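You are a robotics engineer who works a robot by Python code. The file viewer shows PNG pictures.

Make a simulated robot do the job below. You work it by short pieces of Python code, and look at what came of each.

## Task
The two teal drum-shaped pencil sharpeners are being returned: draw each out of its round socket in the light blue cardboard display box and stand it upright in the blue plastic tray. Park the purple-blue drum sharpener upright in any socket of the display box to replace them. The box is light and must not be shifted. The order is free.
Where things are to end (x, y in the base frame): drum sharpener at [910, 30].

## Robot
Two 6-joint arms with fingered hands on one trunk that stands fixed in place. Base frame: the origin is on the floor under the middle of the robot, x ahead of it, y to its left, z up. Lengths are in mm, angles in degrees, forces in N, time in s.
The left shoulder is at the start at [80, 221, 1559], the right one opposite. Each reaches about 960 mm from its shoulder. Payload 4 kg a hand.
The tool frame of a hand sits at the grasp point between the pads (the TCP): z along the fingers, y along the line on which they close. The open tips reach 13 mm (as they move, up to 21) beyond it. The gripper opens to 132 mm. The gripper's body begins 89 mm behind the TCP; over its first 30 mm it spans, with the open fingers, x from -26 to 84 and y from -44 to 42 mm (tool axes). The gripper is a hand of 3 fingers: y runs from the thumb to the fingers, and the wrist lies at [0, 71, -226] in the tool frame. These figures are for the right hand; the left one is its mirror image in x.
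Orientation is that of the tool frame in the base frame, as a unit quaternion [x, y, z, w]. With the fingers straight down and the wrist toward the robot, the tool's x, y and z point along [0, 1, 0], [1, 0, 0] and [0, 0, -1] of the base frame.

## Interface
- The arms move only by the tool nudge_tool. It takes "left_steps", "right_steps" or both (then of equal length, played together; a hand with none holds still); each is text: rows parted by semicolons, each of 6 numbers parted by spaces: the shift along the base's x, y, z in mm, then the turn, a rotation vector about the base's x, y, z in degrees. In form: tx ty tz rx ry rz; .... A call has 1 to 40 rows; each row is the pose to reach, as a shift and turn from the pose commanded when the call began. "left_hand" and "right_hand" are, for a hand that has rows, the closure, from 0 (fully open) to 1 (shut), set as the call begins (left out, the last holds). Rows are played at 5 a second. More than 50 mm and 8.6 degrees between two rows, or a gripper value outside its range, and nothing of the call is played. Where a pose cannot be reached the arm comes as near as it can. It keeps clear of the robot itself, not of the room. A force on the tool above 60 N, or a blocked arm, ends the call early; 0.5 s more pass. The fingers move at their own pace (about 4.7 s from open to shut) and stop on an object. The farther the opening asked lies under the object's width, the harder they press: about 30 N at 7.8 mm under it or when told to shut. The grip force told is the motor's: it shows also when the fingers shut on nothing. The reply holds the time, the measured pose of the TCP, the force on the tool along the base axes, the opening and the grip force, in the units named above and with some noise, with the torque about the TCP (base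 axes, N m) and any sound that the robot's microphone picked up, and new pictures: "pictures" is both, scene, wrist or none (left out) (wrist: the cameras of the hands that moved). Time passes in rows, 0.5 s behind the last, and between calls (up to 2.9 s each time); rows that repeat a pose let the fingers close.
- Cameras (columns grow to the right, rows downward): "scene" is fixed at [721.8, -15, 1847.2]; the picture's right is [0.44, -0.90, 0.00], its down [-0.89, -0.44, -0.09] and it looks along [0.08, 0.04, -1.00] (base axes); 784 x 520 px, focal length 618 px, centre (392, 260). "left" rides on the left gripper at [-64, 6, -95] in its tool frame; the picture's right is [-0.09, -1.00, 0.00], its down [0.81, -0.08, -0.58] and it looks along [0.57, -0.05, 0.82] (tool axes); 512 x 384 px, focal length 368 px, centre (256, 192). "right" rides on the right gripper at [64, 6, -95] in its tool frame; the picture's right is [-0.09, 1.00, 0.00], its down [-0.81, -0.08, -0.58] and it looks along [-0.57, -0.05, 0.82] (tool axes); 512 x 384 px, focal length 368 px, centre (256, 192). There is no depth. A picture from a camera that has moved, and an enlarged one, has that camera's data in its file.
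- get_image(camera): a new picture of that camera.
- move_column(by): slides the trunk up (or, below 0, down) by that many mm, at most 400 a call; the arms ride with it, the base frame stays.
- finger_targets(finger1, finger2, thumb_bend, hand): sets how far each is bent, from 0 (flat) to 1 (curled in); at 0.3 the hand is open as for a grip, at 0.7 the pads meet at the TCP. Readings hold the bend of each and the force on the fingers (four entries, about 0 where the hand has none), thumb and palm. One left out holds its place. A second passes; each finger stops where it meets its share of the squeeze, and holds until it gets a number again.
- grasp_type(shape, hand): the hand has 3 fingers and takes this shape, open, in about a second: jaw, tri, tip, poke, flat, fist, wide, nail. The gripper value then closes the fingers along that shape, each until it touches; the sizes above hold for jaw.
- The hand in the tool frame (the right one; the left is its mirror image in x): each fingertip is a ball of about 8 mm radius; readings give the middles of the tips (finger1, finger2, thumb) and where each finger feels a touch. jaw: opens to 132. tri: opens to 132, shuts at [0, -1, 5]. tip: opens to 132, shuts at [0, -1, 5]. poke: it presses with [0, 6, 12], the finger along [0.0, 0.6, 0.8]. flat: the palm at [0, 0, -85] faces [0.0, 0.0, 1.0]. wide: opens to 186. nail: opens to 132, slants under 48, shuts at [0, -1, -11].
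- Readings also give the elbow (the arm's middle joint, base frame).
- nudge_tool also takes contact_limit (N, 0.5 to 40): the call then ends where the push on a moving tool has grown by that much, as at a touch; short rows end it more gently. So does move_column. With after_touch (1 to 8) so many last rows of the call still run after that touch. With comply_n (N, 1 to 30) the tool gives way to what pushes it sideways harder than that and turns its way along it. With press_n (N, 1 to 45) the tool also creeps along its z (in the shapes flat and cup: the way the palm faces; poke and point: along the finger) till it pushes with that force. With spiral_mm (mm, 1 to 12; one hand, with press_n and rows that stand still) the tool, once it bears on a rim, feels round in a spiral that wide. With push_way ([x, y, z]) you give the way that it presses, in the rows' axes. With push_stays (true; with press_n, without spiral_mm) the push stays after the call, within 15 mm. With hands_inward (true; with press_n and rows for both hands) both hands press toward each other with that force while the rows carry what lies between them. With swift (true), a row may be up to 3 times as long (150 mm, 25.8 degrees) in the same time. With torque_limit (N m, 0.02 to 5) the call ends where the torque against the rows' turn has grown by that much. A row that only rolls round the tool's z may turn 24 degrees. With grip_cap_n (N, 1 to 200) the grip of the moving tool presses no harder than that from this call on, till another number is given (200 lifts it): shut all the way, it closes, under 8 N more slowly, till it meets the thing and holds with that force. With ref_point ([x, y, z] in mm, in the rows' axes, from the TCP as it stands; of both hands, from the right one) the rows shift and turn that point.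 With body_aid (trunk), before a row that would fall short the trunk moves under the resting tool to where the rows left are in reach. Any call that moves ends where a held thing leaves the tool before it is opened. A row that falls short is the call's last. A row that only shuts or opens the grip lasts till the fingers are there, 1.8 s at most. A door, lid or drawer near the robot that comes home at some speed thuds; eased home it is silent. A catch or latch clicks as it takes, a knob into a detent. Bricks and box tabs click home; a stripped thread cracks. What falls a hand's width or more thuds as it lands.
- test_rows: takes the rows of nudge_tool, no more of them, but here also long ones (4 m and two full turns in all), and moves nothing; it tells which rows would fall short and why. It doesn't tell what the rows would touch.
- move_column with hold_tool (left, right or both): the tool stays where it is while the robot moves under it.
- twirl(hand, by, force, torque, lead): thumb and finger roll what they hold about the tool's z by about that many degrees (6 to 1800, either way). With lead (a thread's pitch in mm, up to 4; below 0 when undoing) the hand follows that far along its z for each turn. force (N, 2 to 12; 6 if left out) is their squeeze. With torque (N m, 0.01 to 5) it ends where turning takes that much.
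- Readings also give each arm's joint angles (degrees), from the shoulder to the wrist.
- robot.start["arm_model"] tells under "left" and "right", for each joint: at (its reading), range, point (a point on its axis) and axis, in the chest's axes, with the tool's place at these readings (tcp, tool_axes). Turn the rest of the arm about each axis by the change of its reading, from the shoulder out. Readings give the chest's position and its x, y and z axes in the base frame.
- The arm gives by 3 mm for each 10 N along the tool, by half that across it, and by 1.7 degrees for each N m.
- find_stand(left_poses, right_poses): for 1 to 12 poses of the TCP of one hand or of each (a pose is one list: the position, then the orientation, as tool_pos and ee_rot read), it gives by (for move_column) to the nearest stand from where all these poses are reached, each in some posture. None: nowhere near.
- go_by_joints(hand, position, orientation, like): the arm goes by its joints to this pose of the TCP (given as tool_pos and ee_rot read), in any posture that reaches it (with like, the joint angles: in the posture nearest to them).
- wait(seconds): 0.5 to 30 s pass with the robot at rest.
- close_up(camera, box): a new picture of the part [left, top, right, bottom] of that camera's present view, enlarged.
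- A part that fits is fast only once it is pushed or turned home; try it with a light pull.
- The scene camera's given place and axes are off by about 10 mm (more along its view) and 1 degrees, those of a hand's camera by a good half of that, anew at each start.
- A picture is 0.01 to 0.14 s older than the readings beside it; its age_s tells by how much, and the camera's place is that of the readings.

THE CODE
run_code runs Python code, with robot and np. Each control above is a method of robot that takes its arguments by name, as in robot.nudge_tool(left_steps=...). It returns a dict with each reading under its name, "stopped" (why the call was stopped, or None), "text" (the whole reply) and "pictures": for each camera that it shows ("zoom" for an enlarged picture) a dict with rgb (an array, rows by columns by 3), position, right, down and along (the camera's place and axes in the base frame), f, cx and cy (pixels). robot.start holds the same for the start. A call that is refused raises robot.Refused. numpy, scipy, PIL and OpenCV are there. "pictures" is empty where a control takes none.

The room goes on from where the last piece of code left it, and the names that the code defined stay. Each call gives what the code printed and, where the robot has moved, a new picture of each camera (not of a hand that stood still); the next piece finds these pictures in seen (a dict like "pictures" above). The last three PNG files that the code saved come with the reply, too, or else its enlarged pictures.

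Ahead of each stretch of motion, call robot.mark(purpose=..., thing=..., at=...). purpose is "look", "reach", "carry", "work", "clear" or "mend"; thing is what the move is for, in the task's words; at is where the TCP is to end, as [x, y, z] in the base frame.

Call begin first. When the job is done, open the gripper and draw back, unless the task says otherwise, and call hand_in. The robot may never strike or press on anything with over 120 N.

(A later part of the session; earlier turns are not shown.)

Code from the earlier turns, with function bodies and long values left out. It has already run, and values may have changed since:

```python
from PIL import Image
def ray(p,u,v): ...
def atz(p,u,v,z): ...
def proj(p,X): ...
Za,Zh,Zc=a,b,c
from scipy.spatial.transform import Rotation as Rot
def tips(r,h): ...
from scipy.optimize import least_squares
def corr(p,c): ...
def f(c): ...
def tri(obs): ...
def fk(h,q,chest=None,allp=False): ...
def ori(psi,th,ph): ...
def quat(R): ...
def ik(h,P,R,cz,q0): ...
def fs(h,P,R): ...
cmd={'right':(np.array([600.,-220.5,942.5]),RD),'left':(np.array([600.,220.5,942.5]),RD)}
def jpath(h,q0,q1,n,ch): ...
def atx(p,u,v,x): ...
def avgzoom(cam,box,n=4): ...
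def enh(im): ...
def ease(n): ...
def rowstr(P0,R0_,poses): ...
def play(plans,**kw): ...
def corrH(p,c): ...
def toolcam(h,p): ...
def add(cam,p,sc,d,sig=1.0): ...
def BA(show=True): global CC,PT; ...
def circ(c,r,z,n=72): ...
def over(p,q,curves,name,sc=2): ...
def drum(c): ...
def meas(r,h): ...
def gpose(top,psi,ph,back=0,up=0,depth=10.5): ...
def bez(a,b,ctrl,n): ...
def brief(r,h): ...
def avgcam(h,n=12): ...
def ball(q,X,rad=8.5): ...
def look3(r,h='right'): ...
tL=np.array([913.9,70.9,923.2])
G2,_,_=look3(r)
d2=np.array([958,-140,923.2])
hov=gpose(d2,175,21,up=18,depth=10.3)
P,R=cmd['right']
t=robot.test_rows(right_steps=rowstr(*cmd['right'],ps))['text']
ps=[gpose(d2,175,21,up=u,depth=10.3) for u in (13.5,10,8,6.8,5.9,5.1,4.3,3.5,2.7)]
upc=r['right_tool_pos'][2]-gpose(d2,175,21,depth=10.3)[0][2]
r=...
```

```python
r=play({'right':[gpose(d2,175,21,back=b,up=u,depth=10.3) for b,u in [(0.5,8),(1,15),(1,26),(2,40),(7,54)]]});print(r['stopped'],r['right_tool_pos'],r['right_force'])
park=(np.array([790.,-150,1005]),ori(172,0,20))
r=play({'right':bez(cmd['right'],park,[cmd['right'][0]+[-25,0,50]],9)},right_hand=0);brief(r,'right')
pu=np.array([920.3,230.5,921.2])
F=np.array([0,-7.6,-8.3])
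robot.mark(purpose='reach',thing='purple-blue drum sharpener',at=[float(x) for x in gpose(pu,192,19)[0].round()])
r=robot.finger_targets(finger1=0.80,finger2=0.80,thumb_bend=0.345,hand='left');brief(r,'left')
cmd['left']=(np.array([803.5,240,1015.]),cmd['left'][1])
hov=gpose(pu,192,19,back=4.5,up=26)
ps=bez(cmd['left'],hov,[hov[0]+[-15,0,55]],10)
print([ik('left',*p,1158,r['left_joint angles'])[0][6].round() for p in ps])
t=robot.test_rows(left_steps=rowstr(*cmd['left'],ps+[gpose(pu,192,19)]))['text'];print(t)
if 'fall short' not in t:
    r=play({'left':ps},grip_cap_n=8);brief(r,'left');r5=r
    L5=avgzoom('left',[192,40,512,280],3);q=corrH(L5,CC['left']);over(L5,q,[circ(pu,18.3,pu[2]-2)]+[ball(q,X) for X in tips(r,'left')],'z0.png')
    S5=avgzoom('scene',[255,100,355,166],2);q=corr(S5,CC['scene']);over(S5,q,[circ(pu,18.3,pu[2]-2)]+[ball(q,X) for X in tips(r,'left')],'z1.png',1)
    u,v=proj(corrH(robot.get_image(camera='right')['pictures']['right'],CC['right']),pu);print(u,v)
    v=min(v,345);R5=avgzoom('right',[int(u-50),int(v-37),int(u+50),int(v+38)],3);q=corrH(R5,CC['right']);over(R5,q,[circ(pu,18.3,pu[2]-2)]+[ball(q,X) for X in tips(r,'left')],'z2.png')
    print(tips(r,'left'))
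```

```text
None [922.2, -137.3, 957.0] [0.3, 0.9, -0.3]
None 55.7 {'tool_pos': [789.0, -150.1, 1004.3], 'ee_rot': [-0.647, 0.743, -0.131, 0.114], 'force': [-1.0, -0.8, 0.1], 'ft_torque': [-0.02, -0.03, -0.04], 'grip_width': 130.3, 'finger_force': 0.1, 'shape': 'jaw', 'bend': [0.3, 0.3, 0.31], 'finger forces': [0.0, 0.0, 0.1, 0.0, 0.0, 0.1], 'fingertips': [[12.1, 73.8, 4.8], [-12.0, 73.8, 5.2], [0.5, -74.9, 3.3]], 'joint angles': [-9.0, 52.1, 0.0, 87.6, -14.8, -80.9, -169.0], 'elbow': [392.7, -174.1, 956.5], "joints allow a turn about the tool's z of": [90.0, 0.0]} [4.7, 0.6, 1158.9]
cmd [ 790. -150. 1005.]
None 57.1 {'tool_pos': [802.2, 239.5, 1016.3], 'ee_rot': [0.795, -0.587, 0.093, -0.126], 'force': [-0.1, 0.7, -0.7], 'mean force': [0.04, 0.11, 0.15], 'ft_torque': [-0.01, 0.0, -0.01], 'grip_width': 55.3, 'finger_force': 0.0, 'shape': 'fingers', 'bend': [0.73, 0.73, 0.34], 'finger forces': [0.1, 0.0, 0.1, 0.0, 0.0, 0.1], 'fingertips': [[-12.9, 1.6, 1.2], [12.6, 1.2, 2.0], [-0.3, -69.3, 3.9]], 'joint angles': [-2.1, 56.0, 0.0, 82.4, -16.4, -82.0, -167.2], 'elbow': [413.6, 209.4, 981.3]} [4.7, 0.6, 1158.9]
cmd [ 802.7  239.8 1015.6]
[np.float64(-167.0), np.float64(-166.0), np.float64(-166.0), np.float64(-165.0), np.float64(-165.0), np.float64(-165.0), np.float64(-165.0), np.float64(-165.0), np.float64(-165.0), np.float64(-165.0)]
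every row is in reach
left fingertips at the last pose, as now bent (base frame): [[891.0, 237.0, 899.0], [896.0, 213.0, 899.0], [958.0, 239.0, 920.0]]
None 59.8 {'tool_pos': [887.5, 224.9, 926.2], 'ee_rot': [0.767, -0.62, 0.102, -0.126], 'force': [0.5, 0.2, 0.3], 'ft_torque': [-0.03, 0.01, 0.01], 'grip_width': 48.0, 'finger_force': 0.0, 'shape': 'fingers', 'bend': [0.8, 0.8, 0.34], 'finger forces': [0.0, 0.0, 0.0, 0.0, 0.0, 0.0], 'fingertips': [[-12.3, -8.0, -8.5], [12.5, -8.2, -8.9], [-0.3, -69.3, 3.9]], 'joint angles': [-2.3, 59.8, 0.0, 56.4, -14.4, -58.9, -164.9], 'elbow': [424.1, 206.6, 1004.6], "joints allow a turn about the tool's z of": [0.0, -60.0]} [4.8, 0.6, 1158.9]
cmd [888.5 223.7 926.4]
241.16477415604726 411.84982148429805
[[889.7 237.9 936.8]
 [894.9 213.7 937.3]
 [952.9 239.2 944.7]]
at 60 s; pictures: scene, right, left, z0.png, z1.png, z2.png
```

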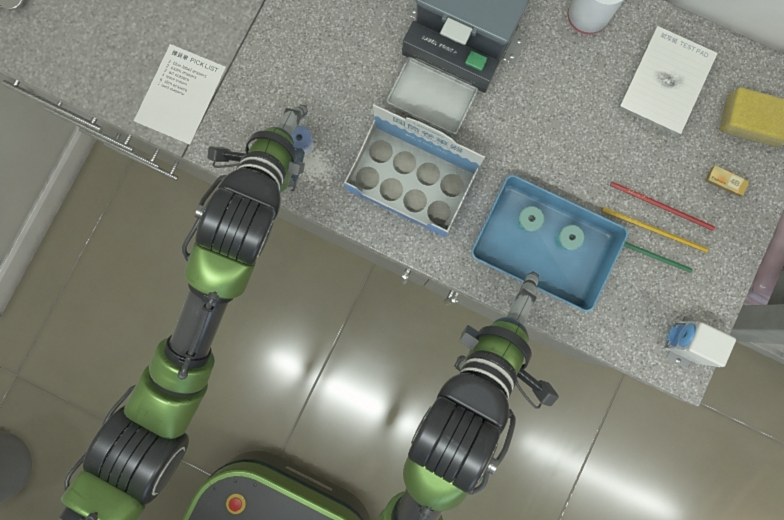

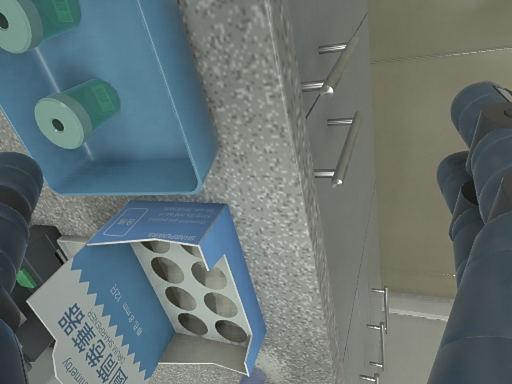

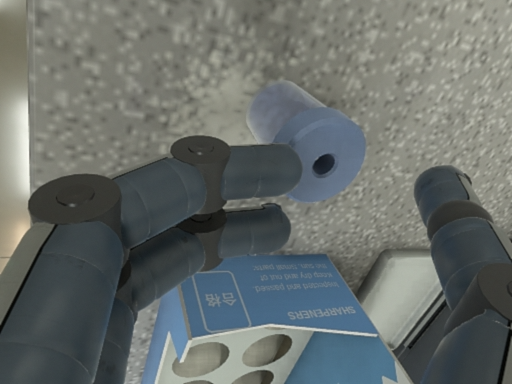

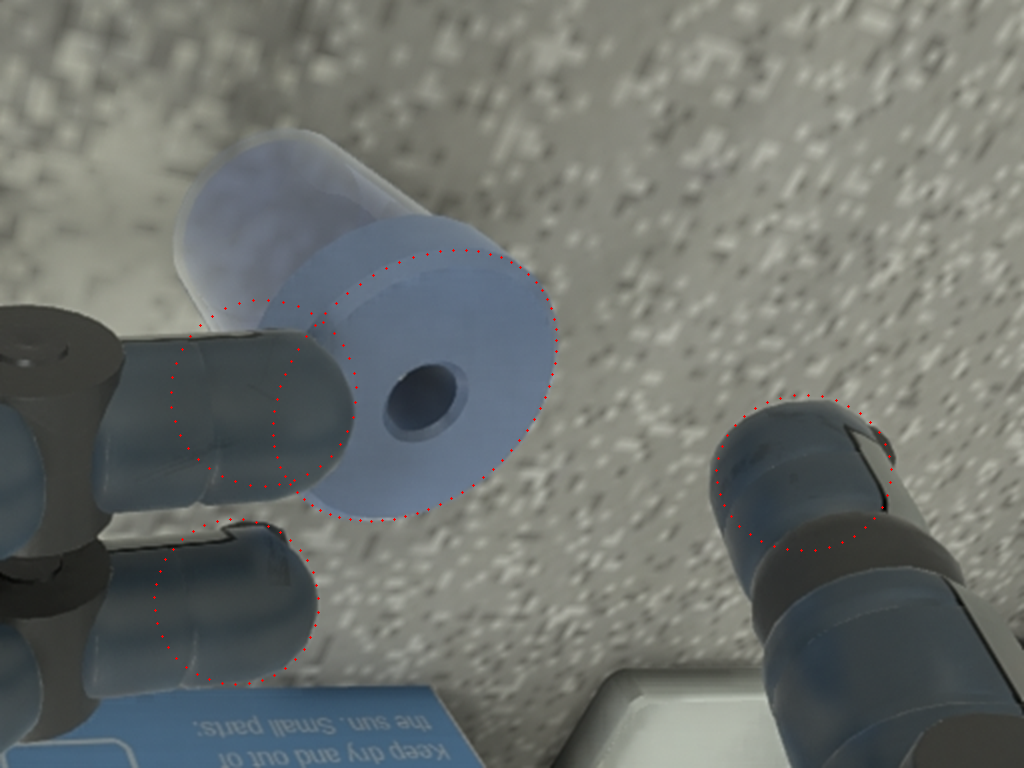

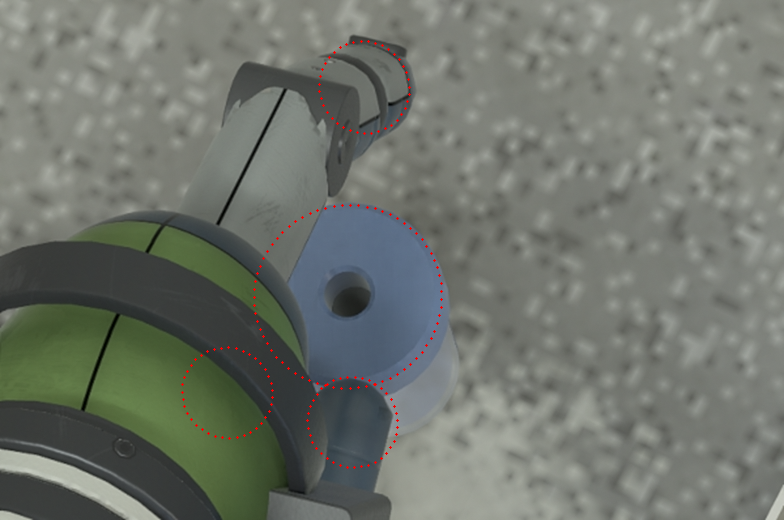

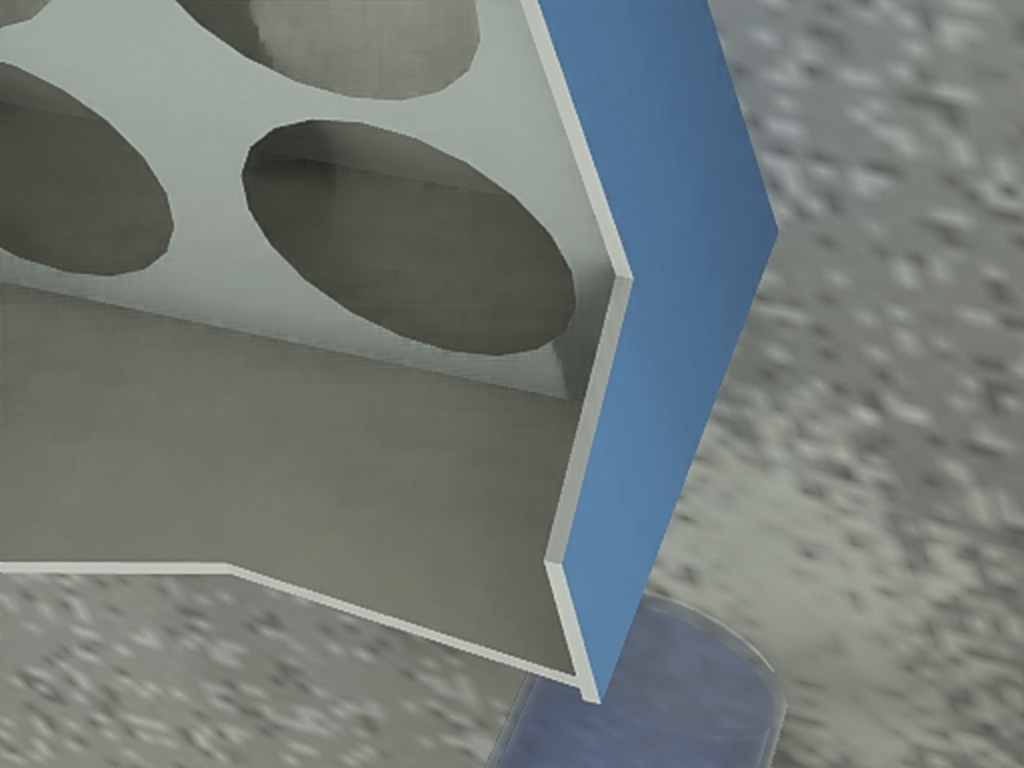

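```python
pu=np.array([920.3,229.3,920.8]);F=np.array([0,-8.1,-8.7])
cmd['left']=(np.array([887.7,224.7,926.3]),cmd['left'][1])
ps=[gpose(pu,192,19,back=b,up=u,depth=9.5) for b,u in [(4.5,19),(4.5,12),(3.8,6),(2.2,2),(0.3,0)]]
r=play({'left':ps},contact_limit=4);brief(r,'left')
G3a=avgzoom('left',[192,60,512,300],2)
if not r['stopped']:
    r=robot.finger_targets(thumb_bend=0.47,hand='left');brief(r,'left')
G3=avgzoom('left',[192,60,512,300],2);Image.fromarray(np.hstack([G3a['rgb'],G3['rgb']])).resize((1536,576),Image.LANCZOS).save('z0.png')
```

```text
None 61.3 {'tool_pos': [890.7, 221.9, 900.8], 'ee_rot': [0.767, -0.62, 0.103, -0.126], 'force': [0.5, -0.6, 0.2], 'ft_torque': [-0.01, 0.02, 0.0], 'grip_width': 48.0, 'finger_force': 0.0, 'shape': 'fingers', 'bend': [0.8, 0.8, 0.34], 'finger forces': [0.0, 0.1, 0.0, 0.0, 0.0, 0.0], 'fingertips': [[-12.3, -8.0, -8.5], [12.5, -8.2, -8.9], [-0.3, -69.3, 3.9]], 'joint angles': [-2.5, 59.0, 0.0, 53.7, -15.1, -55.5, -163.6], 'elbow': [420.6, 206.6, 995.9], "joints allow a turn about the tool's z of": [0.0, -50.0]} [5.0, 0.6, 1158.9]
cmd [892.3 223.3 900.4]
None 62.7 {'tool_pos': [891.7, 221.5, 901.7], 'ee_rot': [0.767, -0.62, 0.103, -0.127], 'force': [-1.1, 0.2, 2.7], 'mean force': [-0.04, 0.16, 0.5], 'ft_torque': [-0.02, -0.01, 0.01], 'grip_width': 34.5, 'finger_force': 5.8, 'shape': 'fingers', 'bend': [0.79, 0.8, 0.42], 'finger forces': [5.2, 1.1, 0.0, 0.0, 5.5, 0.0], 'fingertips': [[-12.0, -6.0, -7.3], [12.0, -8.4, -8.2], [1.0, -54.3, 4.3]], 'touch': [[-7.3, -11.0, -0.7], [7.6, -13.0, -6.9], [1.6, -46.6, -4.4]], 'joint angles': [-2.5, 59.0, 0.0, 53.7, -15.1, -55.5, -163.6], 'elbow': [420.6, 206.6, 995.9]} [4.2, 1.1, 1161.1]
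cmd [892.3 223.3 900.4]
at 63 s; pictures: scene, left, z0.png
```

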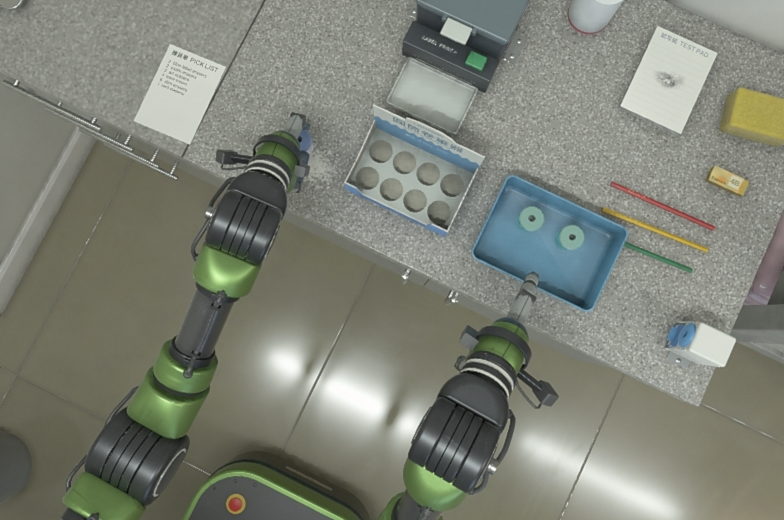

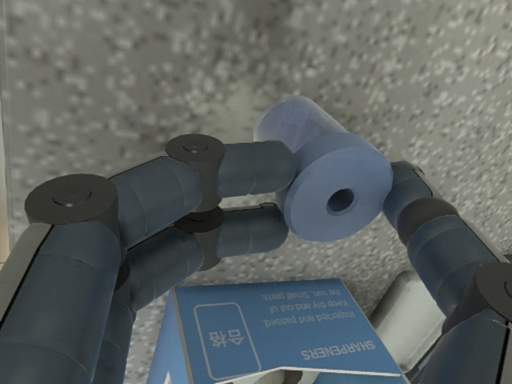

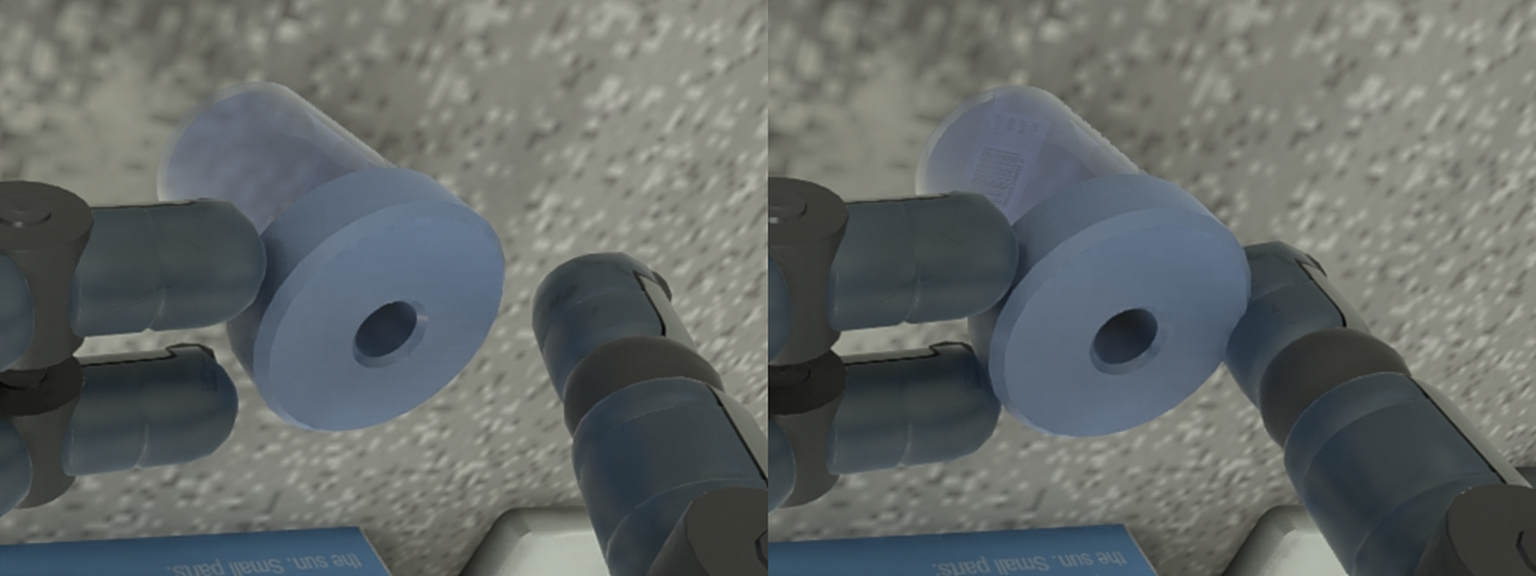

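```python
sk=atz(corr(Za,CC['scene']),453,304,896);print(sk)
tgt=np.array([sk[0]+1.2,sk[1],922.8])
hov=gpose(tgt,178,19,up=32,depth=9.5)
robot.mark(purpose='carry',thing='purple-blue drum sharpener',at=[float(x) for x in gpose(tgt,178,19,depth=9.5)[0].round()])
P,R=cmd['left']
ps=bez(cmd['left'],hov,[P+[0,0,75],P+[0,-30,105],hov[0]+[0,40,75],hov[0]+[0,0,55]],20)
for p in ps:print(p[0],ik('left',*p,1158,r['left_joint angles'])[0])
t=robot.test_rows(left_steps=rowstr(*cmd['left'],ps+[gpose(tgt,178,19,depth=9.5)]))['text'];print(t)
if 'fall short' not in t:
    r=play({'left':ps});brief(r,'left');r6=r
    L6=avgzoom('left',[180,20,480,245],4);q=corrH(L6,CC['left']);over(L6,q,[circ(sk+[dx,dy,0],18.3,896) for dx in(0,47.2) for dy in(-41.1,0,41.1)],'z0.png',3)
    R6=avgzoom('right',[150,245,260,328],4);q=corrH(R6,CC['right']);over(R6,q,[circ(sk+[dx,dy,0],18.3,896) for dx in(0,47.2) for dy in(-41.1,0,41.1)],'z1.png',3)
    S6=avgzoom('scene',[365,163,465,229],2);q=corr(S6,CC['scene']);over(S6,q,[circ(sk,18.3,953)],'z2.png',1)
```

```text
[913.9  29.7 896. ]
[892.3 223.2 909.3] [  -2.3   59.7    0.    53.1  -14.6  -55.5 -164.3]
[892.3 222.3 920.3] [  -2.3   60.4    0.    53.6  -13.9  -56.5 -165.2]
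[892.3 220.1 932.6] [  -2.4   61.3    0.    54.   -13.2  -57.6 -166. ]
[892.2 215.9 945.2] [  -2.6   62.2    0.    54.4  -12.7  -58.8 -166.8]
[892.  209.1 957.5] [  -3.1   63.1    0.    54.6  -12.2  -59.9 -167.4]
[891.7 199.1 968.6] [  -3.7   64.     0.    54.7  -12.   -60.8 -167.7]
[891.3 185.8 978.2] [  -4.7   64.9    0.    54.6  -12.1  -61.6 -167.7]
[890.8 169.3 985.8] [  -5.9   65.7    0.    54.3  -12.4  -62.1 -167.5]
[890.2 150.5 991.1] [  -7.3   66.4    0.    53.7  -12.8  -62.4 -167.1]
[889.6 130.1 994. ] [  -8.9   67.     0.    52.9  -13.4  -62.3 -166.4]
[888.9 109.6 994.5] [ -10.4   67.5    0.    51.8  -14.1  -62.  -165.7]
[888.3  90.1 992.7] [ -11.9   67.9    0.    50.6  -14.7  -61.3 -164.9]
[887.8  72.8 988.6] [ -13.1   68.2    0.    49.4  -15.2  -60.4 -164.2]
[887.4  58.4 982.7] [ -14.1   68.2    0.    48.2  -15.6  -59.4 -163.7]
[887.1  47.4 975.3] [ -14.9   68.1    0.    47.3  -15.7  -58.3 -163.4]
[886.9  39.6 966.8] [ -15.4   67.7    0.    46.5  -15.7  -57.2 -163.3]
[886.9  34.7 957.8] [ -15.6   67.2    0.    46.   -15.5  -56.1 -163.4]
[886.8  32.  948.9] [ -15.7   66.6    0.    45.8  -15.2  -55.2 -163.6]
[886.8  30.9 940.9] [ -15.7   66.     0.    45.6  -14.9  -54.3 -163.8]
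[886.8  30.7 934.4] [ -15.7   65.5    0.    45.5  -14.6  -53.7 -164.1]
every row is in reach
left fingertips at the last pose, as now bent (base frame): [[891.0, 42.0, 912.0], [892.0, 17.0, 913.0], [939.0, 28.0, 915.0]]
None 67.7 {'tool_pos': [886.5, 30.0, 935.7], 'ee_rot': [-0.688, 0.707, -0.119, 0.114], 'force': [-0.8, 0.1, 0.2], 'ft_torque': [0.0, 0.01, 0.02], 'grip_width': 33.2, 'finger_force': 8.0, 'shape': 'fingers', 'bend': [0.78, 0.79, 0.43], 'finger forces': [3.6, 4.2, 0.0, 0.0, 7.2, 0.1], 'fingertips': [[-13.5, -5.3, -5.9], [12.5, -7.4, -6.6], [0.1, -50.9, 4.9]], 'touch': [[-7.2, -10.0, -2.0], [7.4, -12.0, -4.1], [1.3, -44.8, -2.2]], 'joint angles': [-15.7, 65.3, 0.0, 46.6, -14.8, -54.3, -163.9], 'elbow': [422.7, 123.5, 1038.8], "joints allow a turn about the tool's z of": [0.0, -40.0]} [4.6, 0.6, 1161.1]
cmd [886.8  30.7 934.4]
at 68 s; pictures: scene, left, z0.png, z1.png, z2.png
```

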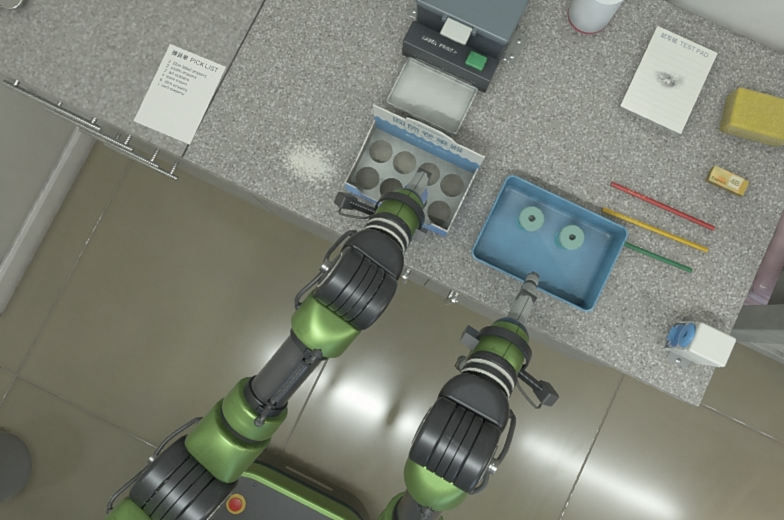

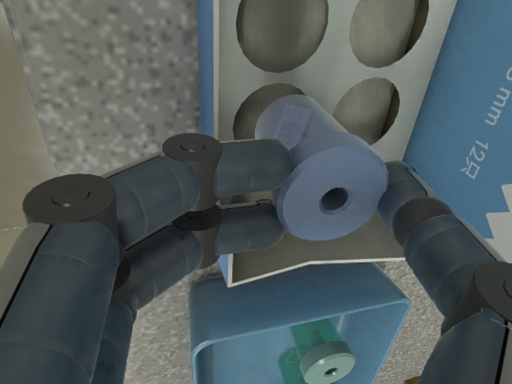

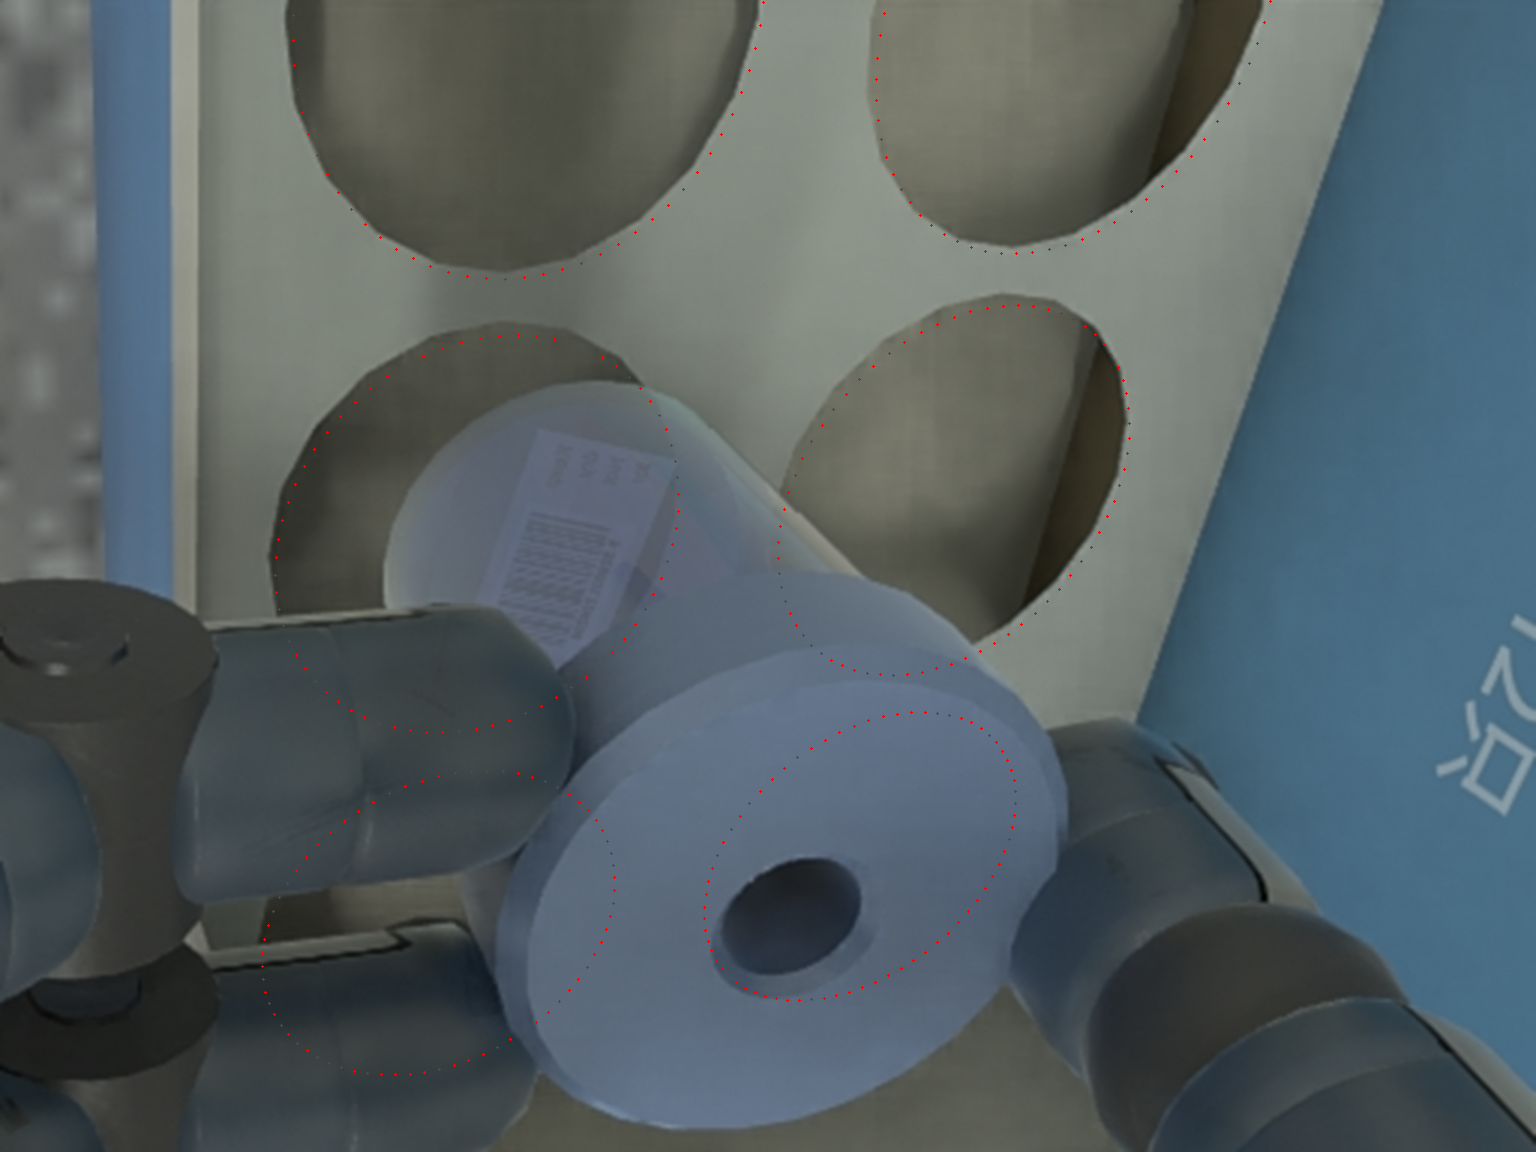

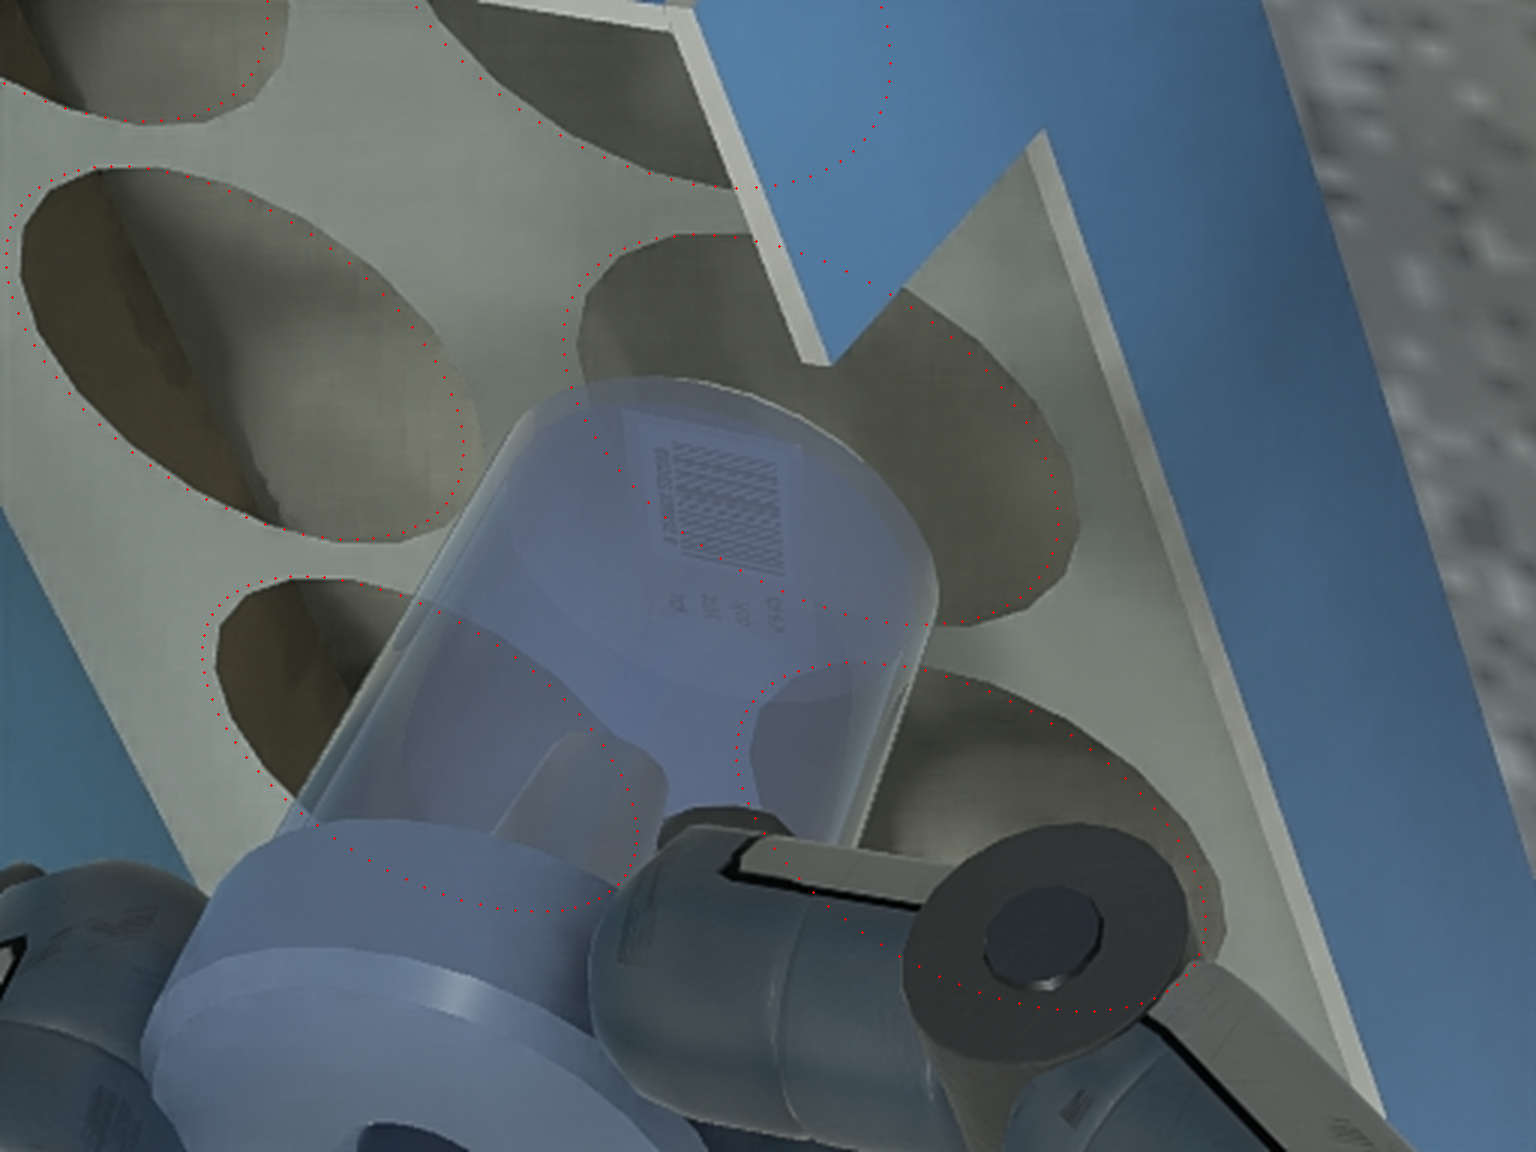

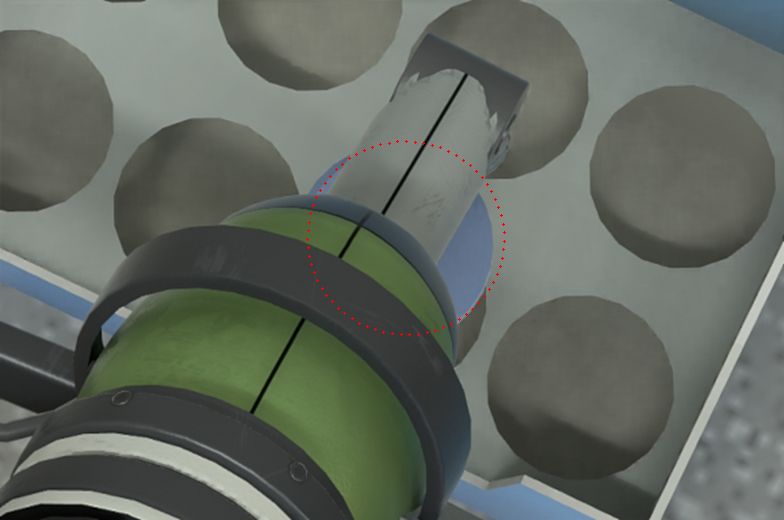

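```python
SL={(0,0):[(268,553),(280,490),(315,427),(367,373),(435,336),(503,321),(568,328),(620,357)],(47.2,0):[(785,485),(830,392),(885,341),(943,307),(1003,293),(1056,300),(1097,327),(1123,375),(1129,430),(1093,545),(1045,600),(975,645)],(0,41.1):[(286,20),(294,102),(323,173),(373,230),(434,263),(503,272),(573,255),(640,218),(694,165),(735,95)],(47.2,41.1):[(867,75),(879,152),(912,208),(957,238),(1013,247),(1075,234),(1135,199),(1187,150),(1230,87)]}
SR={(0,0):[(577,345),(586,293),(618,256),(676,235),(750,234),(905,289),(975,340),(1032,401),(1070,463),(1081,522),(1066,573),(1026,609),(960,626)],(47.2,0):[(21,270),(23,225),(50,189),(98,170),(160,168),(232,185),(305,219),(375,269),(432,332),(400,542),(335,541),(262,520),(190,482),(122,430),(70,373)],(0,41.1):[(750,752),(763,708),(925,667),(985,685),(1065,720),(1135,770),(1190,830),(1220,885),(1226,928)],(47.2,41.1):[(216,665),(222,625),(248,594),(293,579),(352,580)]}
def fitcam(p,c,S,sc=3):
    q0=corrH(p,c)
    def g(x):
        q=corrH(q0,x)
        return np.r_[[(np.linalg.norm(atz(q,u/sc,v/sc,896)[:2]-sk[:2]-k)-18.35)/0.2 for k,pts in S.items() for u,v in pts],x[:3]/1.5,x[3:]/0.3]
    o=least_squares(g,np.zeros(6));print(o.x,np.std(o.fun[:-6])*.2);return corrH(q0,o.x)
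qL=fitcam(L6,CC['left'],SL);qR=fitcam(R6,CC['right'],SR)
bL=[(384,575),(392,528),(420,475),(465,428),(520,395),(600,380),(645,385)];bR=[(560,391),(610,378),(660,376),(720,385),(790,413),(860,462),(910,517),(936,572)]
cL=[(496,945),(520,855),(600,760),(700,690),(800,655),(900,644),(1067,810)];cR=[(141,1055),(160,1003),(215,963),(305,947),(400,956),(480,982),(560,1022)]
def rad(q,uv,C,n):
    o,d=ray(q,uv[0]/3,uv[1]/3);X=o+d*((C-o)@n)/(d@n);return np.linalg.norm(X-C)
def g(x):
    B,T,rb=x[:3],x[3:6],x[6];n=(T-B)/np.linalg.norm(T-B)
    return np.r_[[rad(qL,uv,B,n)-rb for uv in bL],[rad(qR,uv,B,n)-rb for uv in bR],[rad(qL,uv,T-2*n,n)-18.35 for uv in cL],[rad(qR,uv,T-2*n,n)-18.35 for uv in cR],(proj(qL,T)*3-(796.5,927))/10,(rb-16)*.3]
o=least_squares(g,[914,30,906,912,30,955,16]);print(o.x,o.fun)
B,T=o.x[:3],o.x[3:6];n=(T-B)/np.linalg.norm(T-B);print('len',np.linalg.norm(T-B),'tilt',np.degrees(n[:2]),'bottom off',B-sk)
```

```text
[ 2.   1.2 -0.1  0.1 -0.5 -0.2] 0.17221135981887511
[-0.7  1.2  1.4  0.1 -0.1  0. ] 0.14050565522263014
[918.4  31.4 904.9 912.6  31.  953.9  15.4] [ 0.1  0.1 -0.1 -0.1 -0.1 -0.1  0.  -0.  -0.1  0.   0.2  0.1 -0.1 -0.   0.1 -0.   0.  -0.4 -0.3 -0.1  0.4  0.2 -0.3 -0.3 -0.3 -0.1  0.2  0.2  0.1 -0.1  0.1
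 -0.2]
len 49.37049808909174 tilt [-6.8 -0.4] bottom off [4.5 1.7 8.9]
at 68 s; pictures: none, as the robot has not moved
```

```python
P,R=cmd['left']
dR=Rot.from_rotvec([-0.4,5.8,0],degrees=True).as_matrix()
def ins(zb,dx=0.2,dy=0):return np.array([sk[0]+dx,sk[1]+dy,zb])+dR@(P-B),dR@R
print(ik('left',*ins(900),1161,r['left_joint angles']),ik('left',*ins(873),1161,r['left_joint angles']))
ps=bez(cmd['left'],ins(899.5),[],5)
t=robot.test_rows(left_steps=rowstr(*cmd['left'],ps+[ins(872)]))['text'];print(t)
if 'fall short' not in t:
    r=play({'left':ps},contact_limit=3);brief(r,'left')
    Bn=np.array([sk[0]+.2,sk[1],899.5])
    cur=[circ(sk+[dx,dy,0],18.35,896) for dx in(0,47.2) for dy in(0,41.1)]+[circ(Bn,15.4,899.5),circ(Bn+[-.85,0,0],18.35,899.5+47.4)]
    L7=avgzoom('left',[180,20,480,245],4);q=corrH(corrH(L7,CC['left']),np.array([2,1.2,-.1,.1,-.5,-.2]));over(L7,q,cur,'z0.png',3)
    R7=avgzoom('right',[150,245,260,328],4);over(R7,qR,cur,'z1.png',3)
```

```text
(array([ -15.3,   71.9,    0. ,   33.6,  -12.8,  -53.7, -163.8]), np.float64(2.0218067660379553e-12)) (array([ -15.3,   70.4,    0. ,   32.3,  -13.3,  -50.9, -163. ]), np.float64(2.827880743790542e-13))
every row is in reach
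left fingertips at the last pose, as now bent (base frame): [[890.0, 40.0, 912.0], [891.0, 16.0, 914.0], [937.0, 27.0, 912.0]]
None 69.3 {'tool_pos': [887.5, 27.2, 932.7], 'ee_rot': [-0.693, 0.712, -0.086, 0.077], 'force': [-0.3, -0.1, -0.7], 'ft_torque': [-0.01, 0.01, 0.01], 'grip_width': 33.2, 'finger_force': 7.8, 'shape': 'fingers', 'bend': [0.78, 0.79, 0.43], 'finger forces': [3.7, 4.2, 0.0, 0.0, 7.2, 0.0], 'fingertips': [[-13.5, -5.3, -5.9], [12.5, -7.4, -6.6], [0.1, -50.9, 4.9]], 'touch': [[-7.0, -10.3, -1.8], [8.5, -11.9, -3.6], [1.0, -45.1, -2.1]], 'joint angles': [-15.3, 71.8, 0.0, 34.9, -13.0, -54.6, -163.6], 'elbow': [435.0, 122.0, 1077.6], "joints allow a turn about the tool's z of": [0.0, -20.0]} [4.6, 0.6, 1161.1]
cmd [885.7  29.2 932.1]
at 69 s; pictures: scene, left, z0.png, z1.png
```

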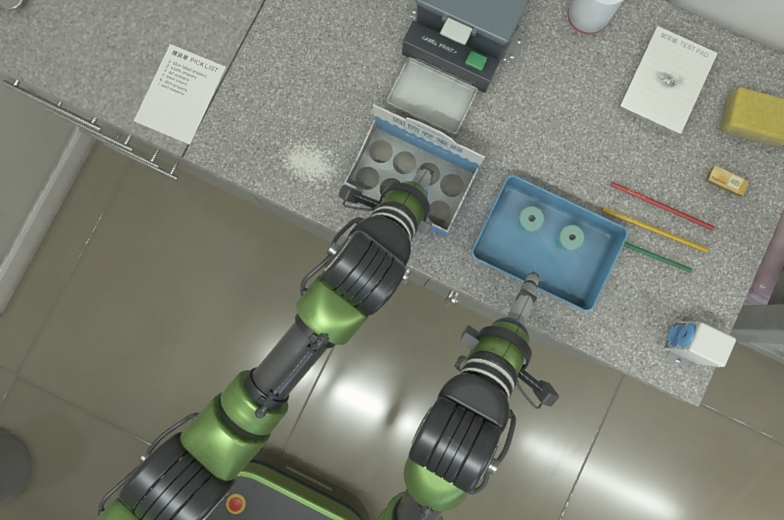

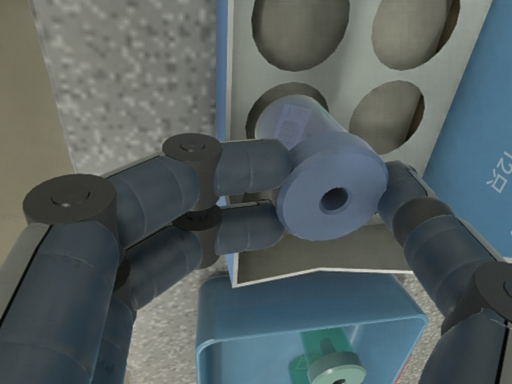

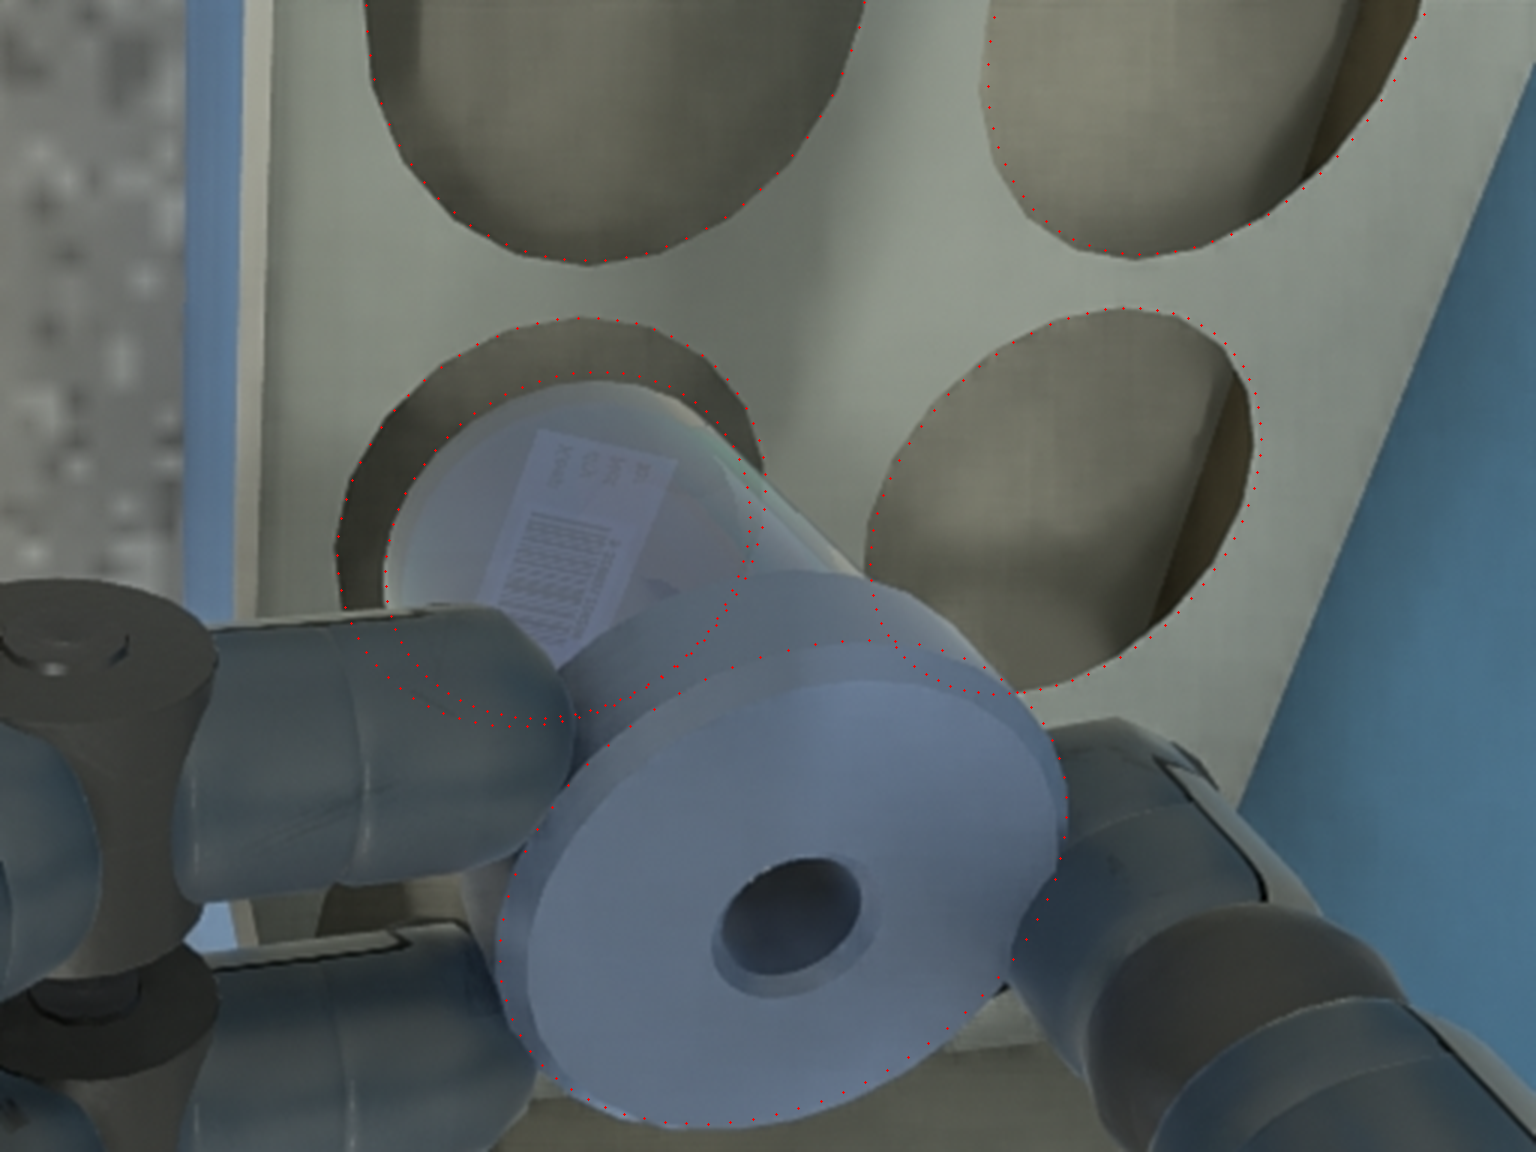

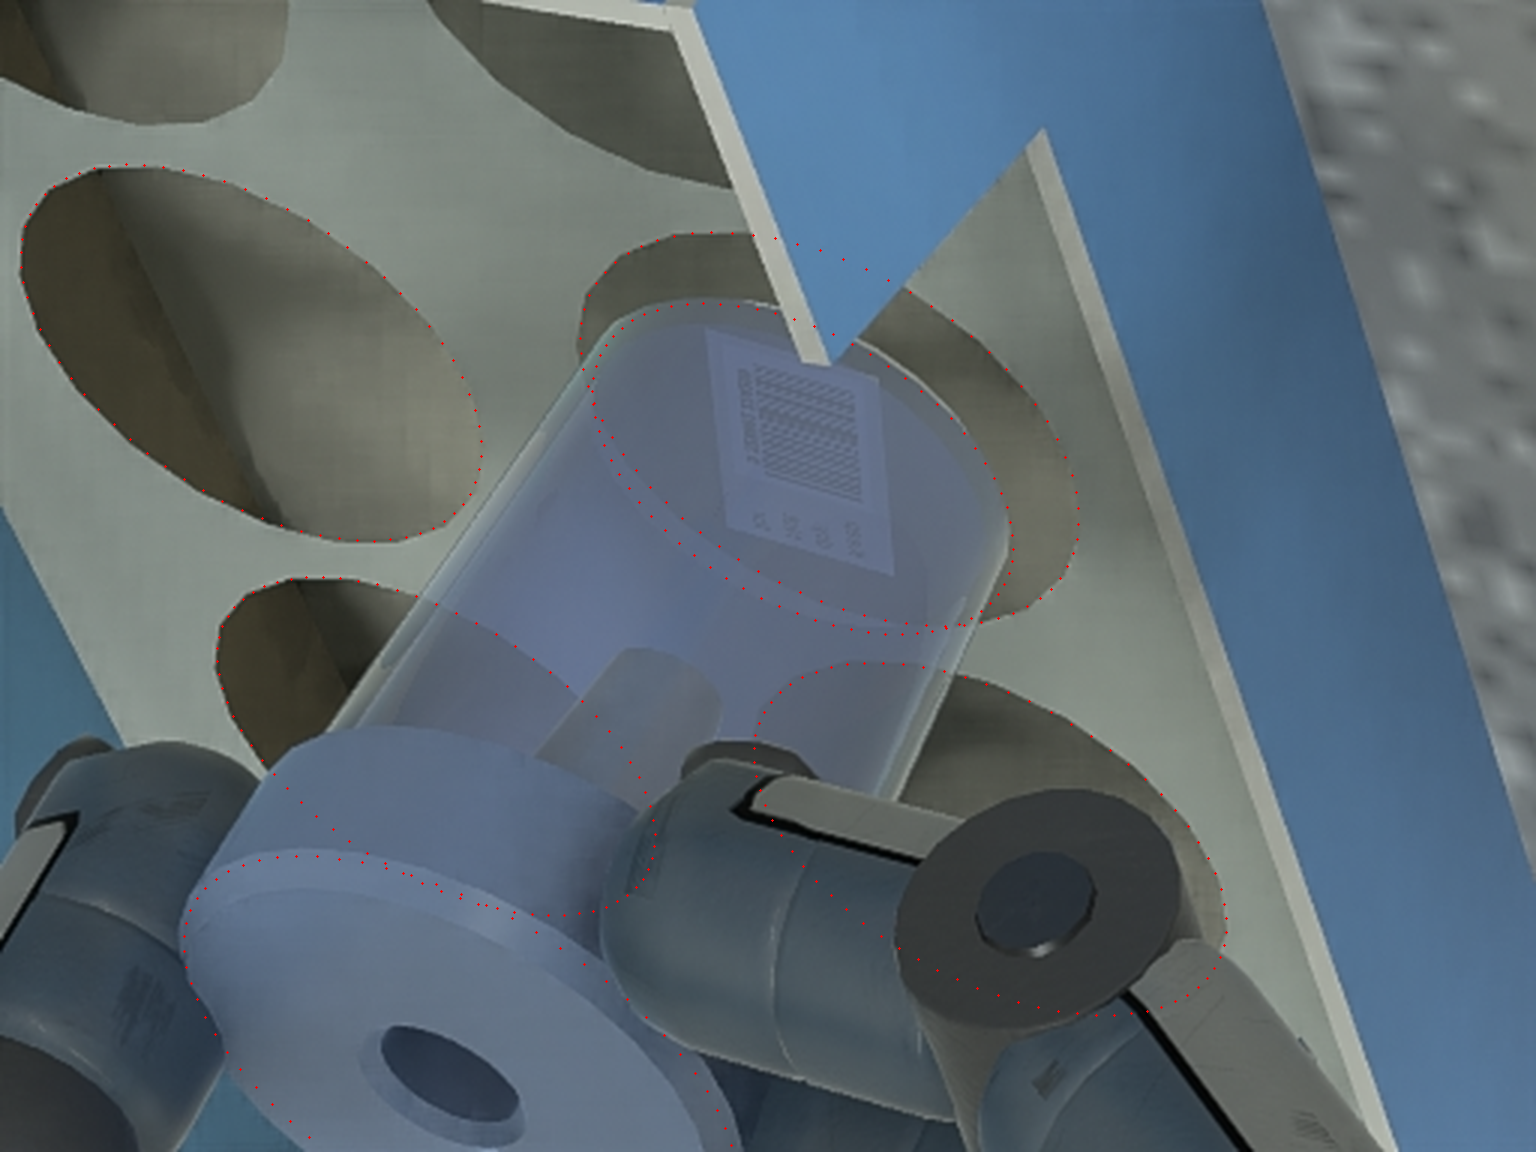

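```python
ps=[ins(z,0.2,0.3) for z in (896.5,893,888.5,884,880,877.5,876,875,874.2,873.4,872.6,871.8,871)]
r=play({'left':ps},contact_limit=2);brief(r,'left')
zb=r['left_tool_pos'][2]-0.8-ins(0)[0][2];print('bottom z',zb)
cur=[circ(sk+[dx,dy,0],18.35,896) for dx in(0,47.2) for dy in(0,41.1)]+[circ(sk,18.35,921.2)]
R8=avgzoom('right',[150,245,260,328],4);over(R8,qR,cur,'z1.png',2)
```

```text
stopped in row 12 (left hand): the force on the tool changed by as much as was asked; the commanded pose now lies on the row's line, as far along as the tool got 72.2 {'tool_pos': [887.9, 28.6, 907.8], 'ee_rot': [-0.693, 0.711, -0.087, 0.077], 'force': [0.0, 0.2, 0.8], 'ft_torque': [0.01, -0.02, -0.01], 'grip_width': 33.2, 'finger_force': 7.3, 'shape': 'fingers', 'bend': [0.78, 0.79, 0.43], 'finger forces': [3.7, 4.3, 0.0, 0.1, 7.6, 0.1], 'fingertips': [[-12.3, -5.8, -6.4], [12.5, -7.4, -6.6], [0.4, -52.8, 4.8]], 'touch': [[-7.3, -10.6, -2.8], [7.6, -12.1, -3.8], [1.1, -45.6, -3.5]], 'joint angles': [-15.3, 70.3, 0.0, 33.7, -13.4, -52.0, -162.9], 'elbow': [431.5, 123.7, 1069.2], "joints allow a turn about the tool's z of": [0.0, -20.0]} [4.6, 0.6, 1161.0]
cmd [887.9  28.6 907.8]
bottom z 874.3697105005616
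at 72 s; pictures: scene, left, z1.png
```

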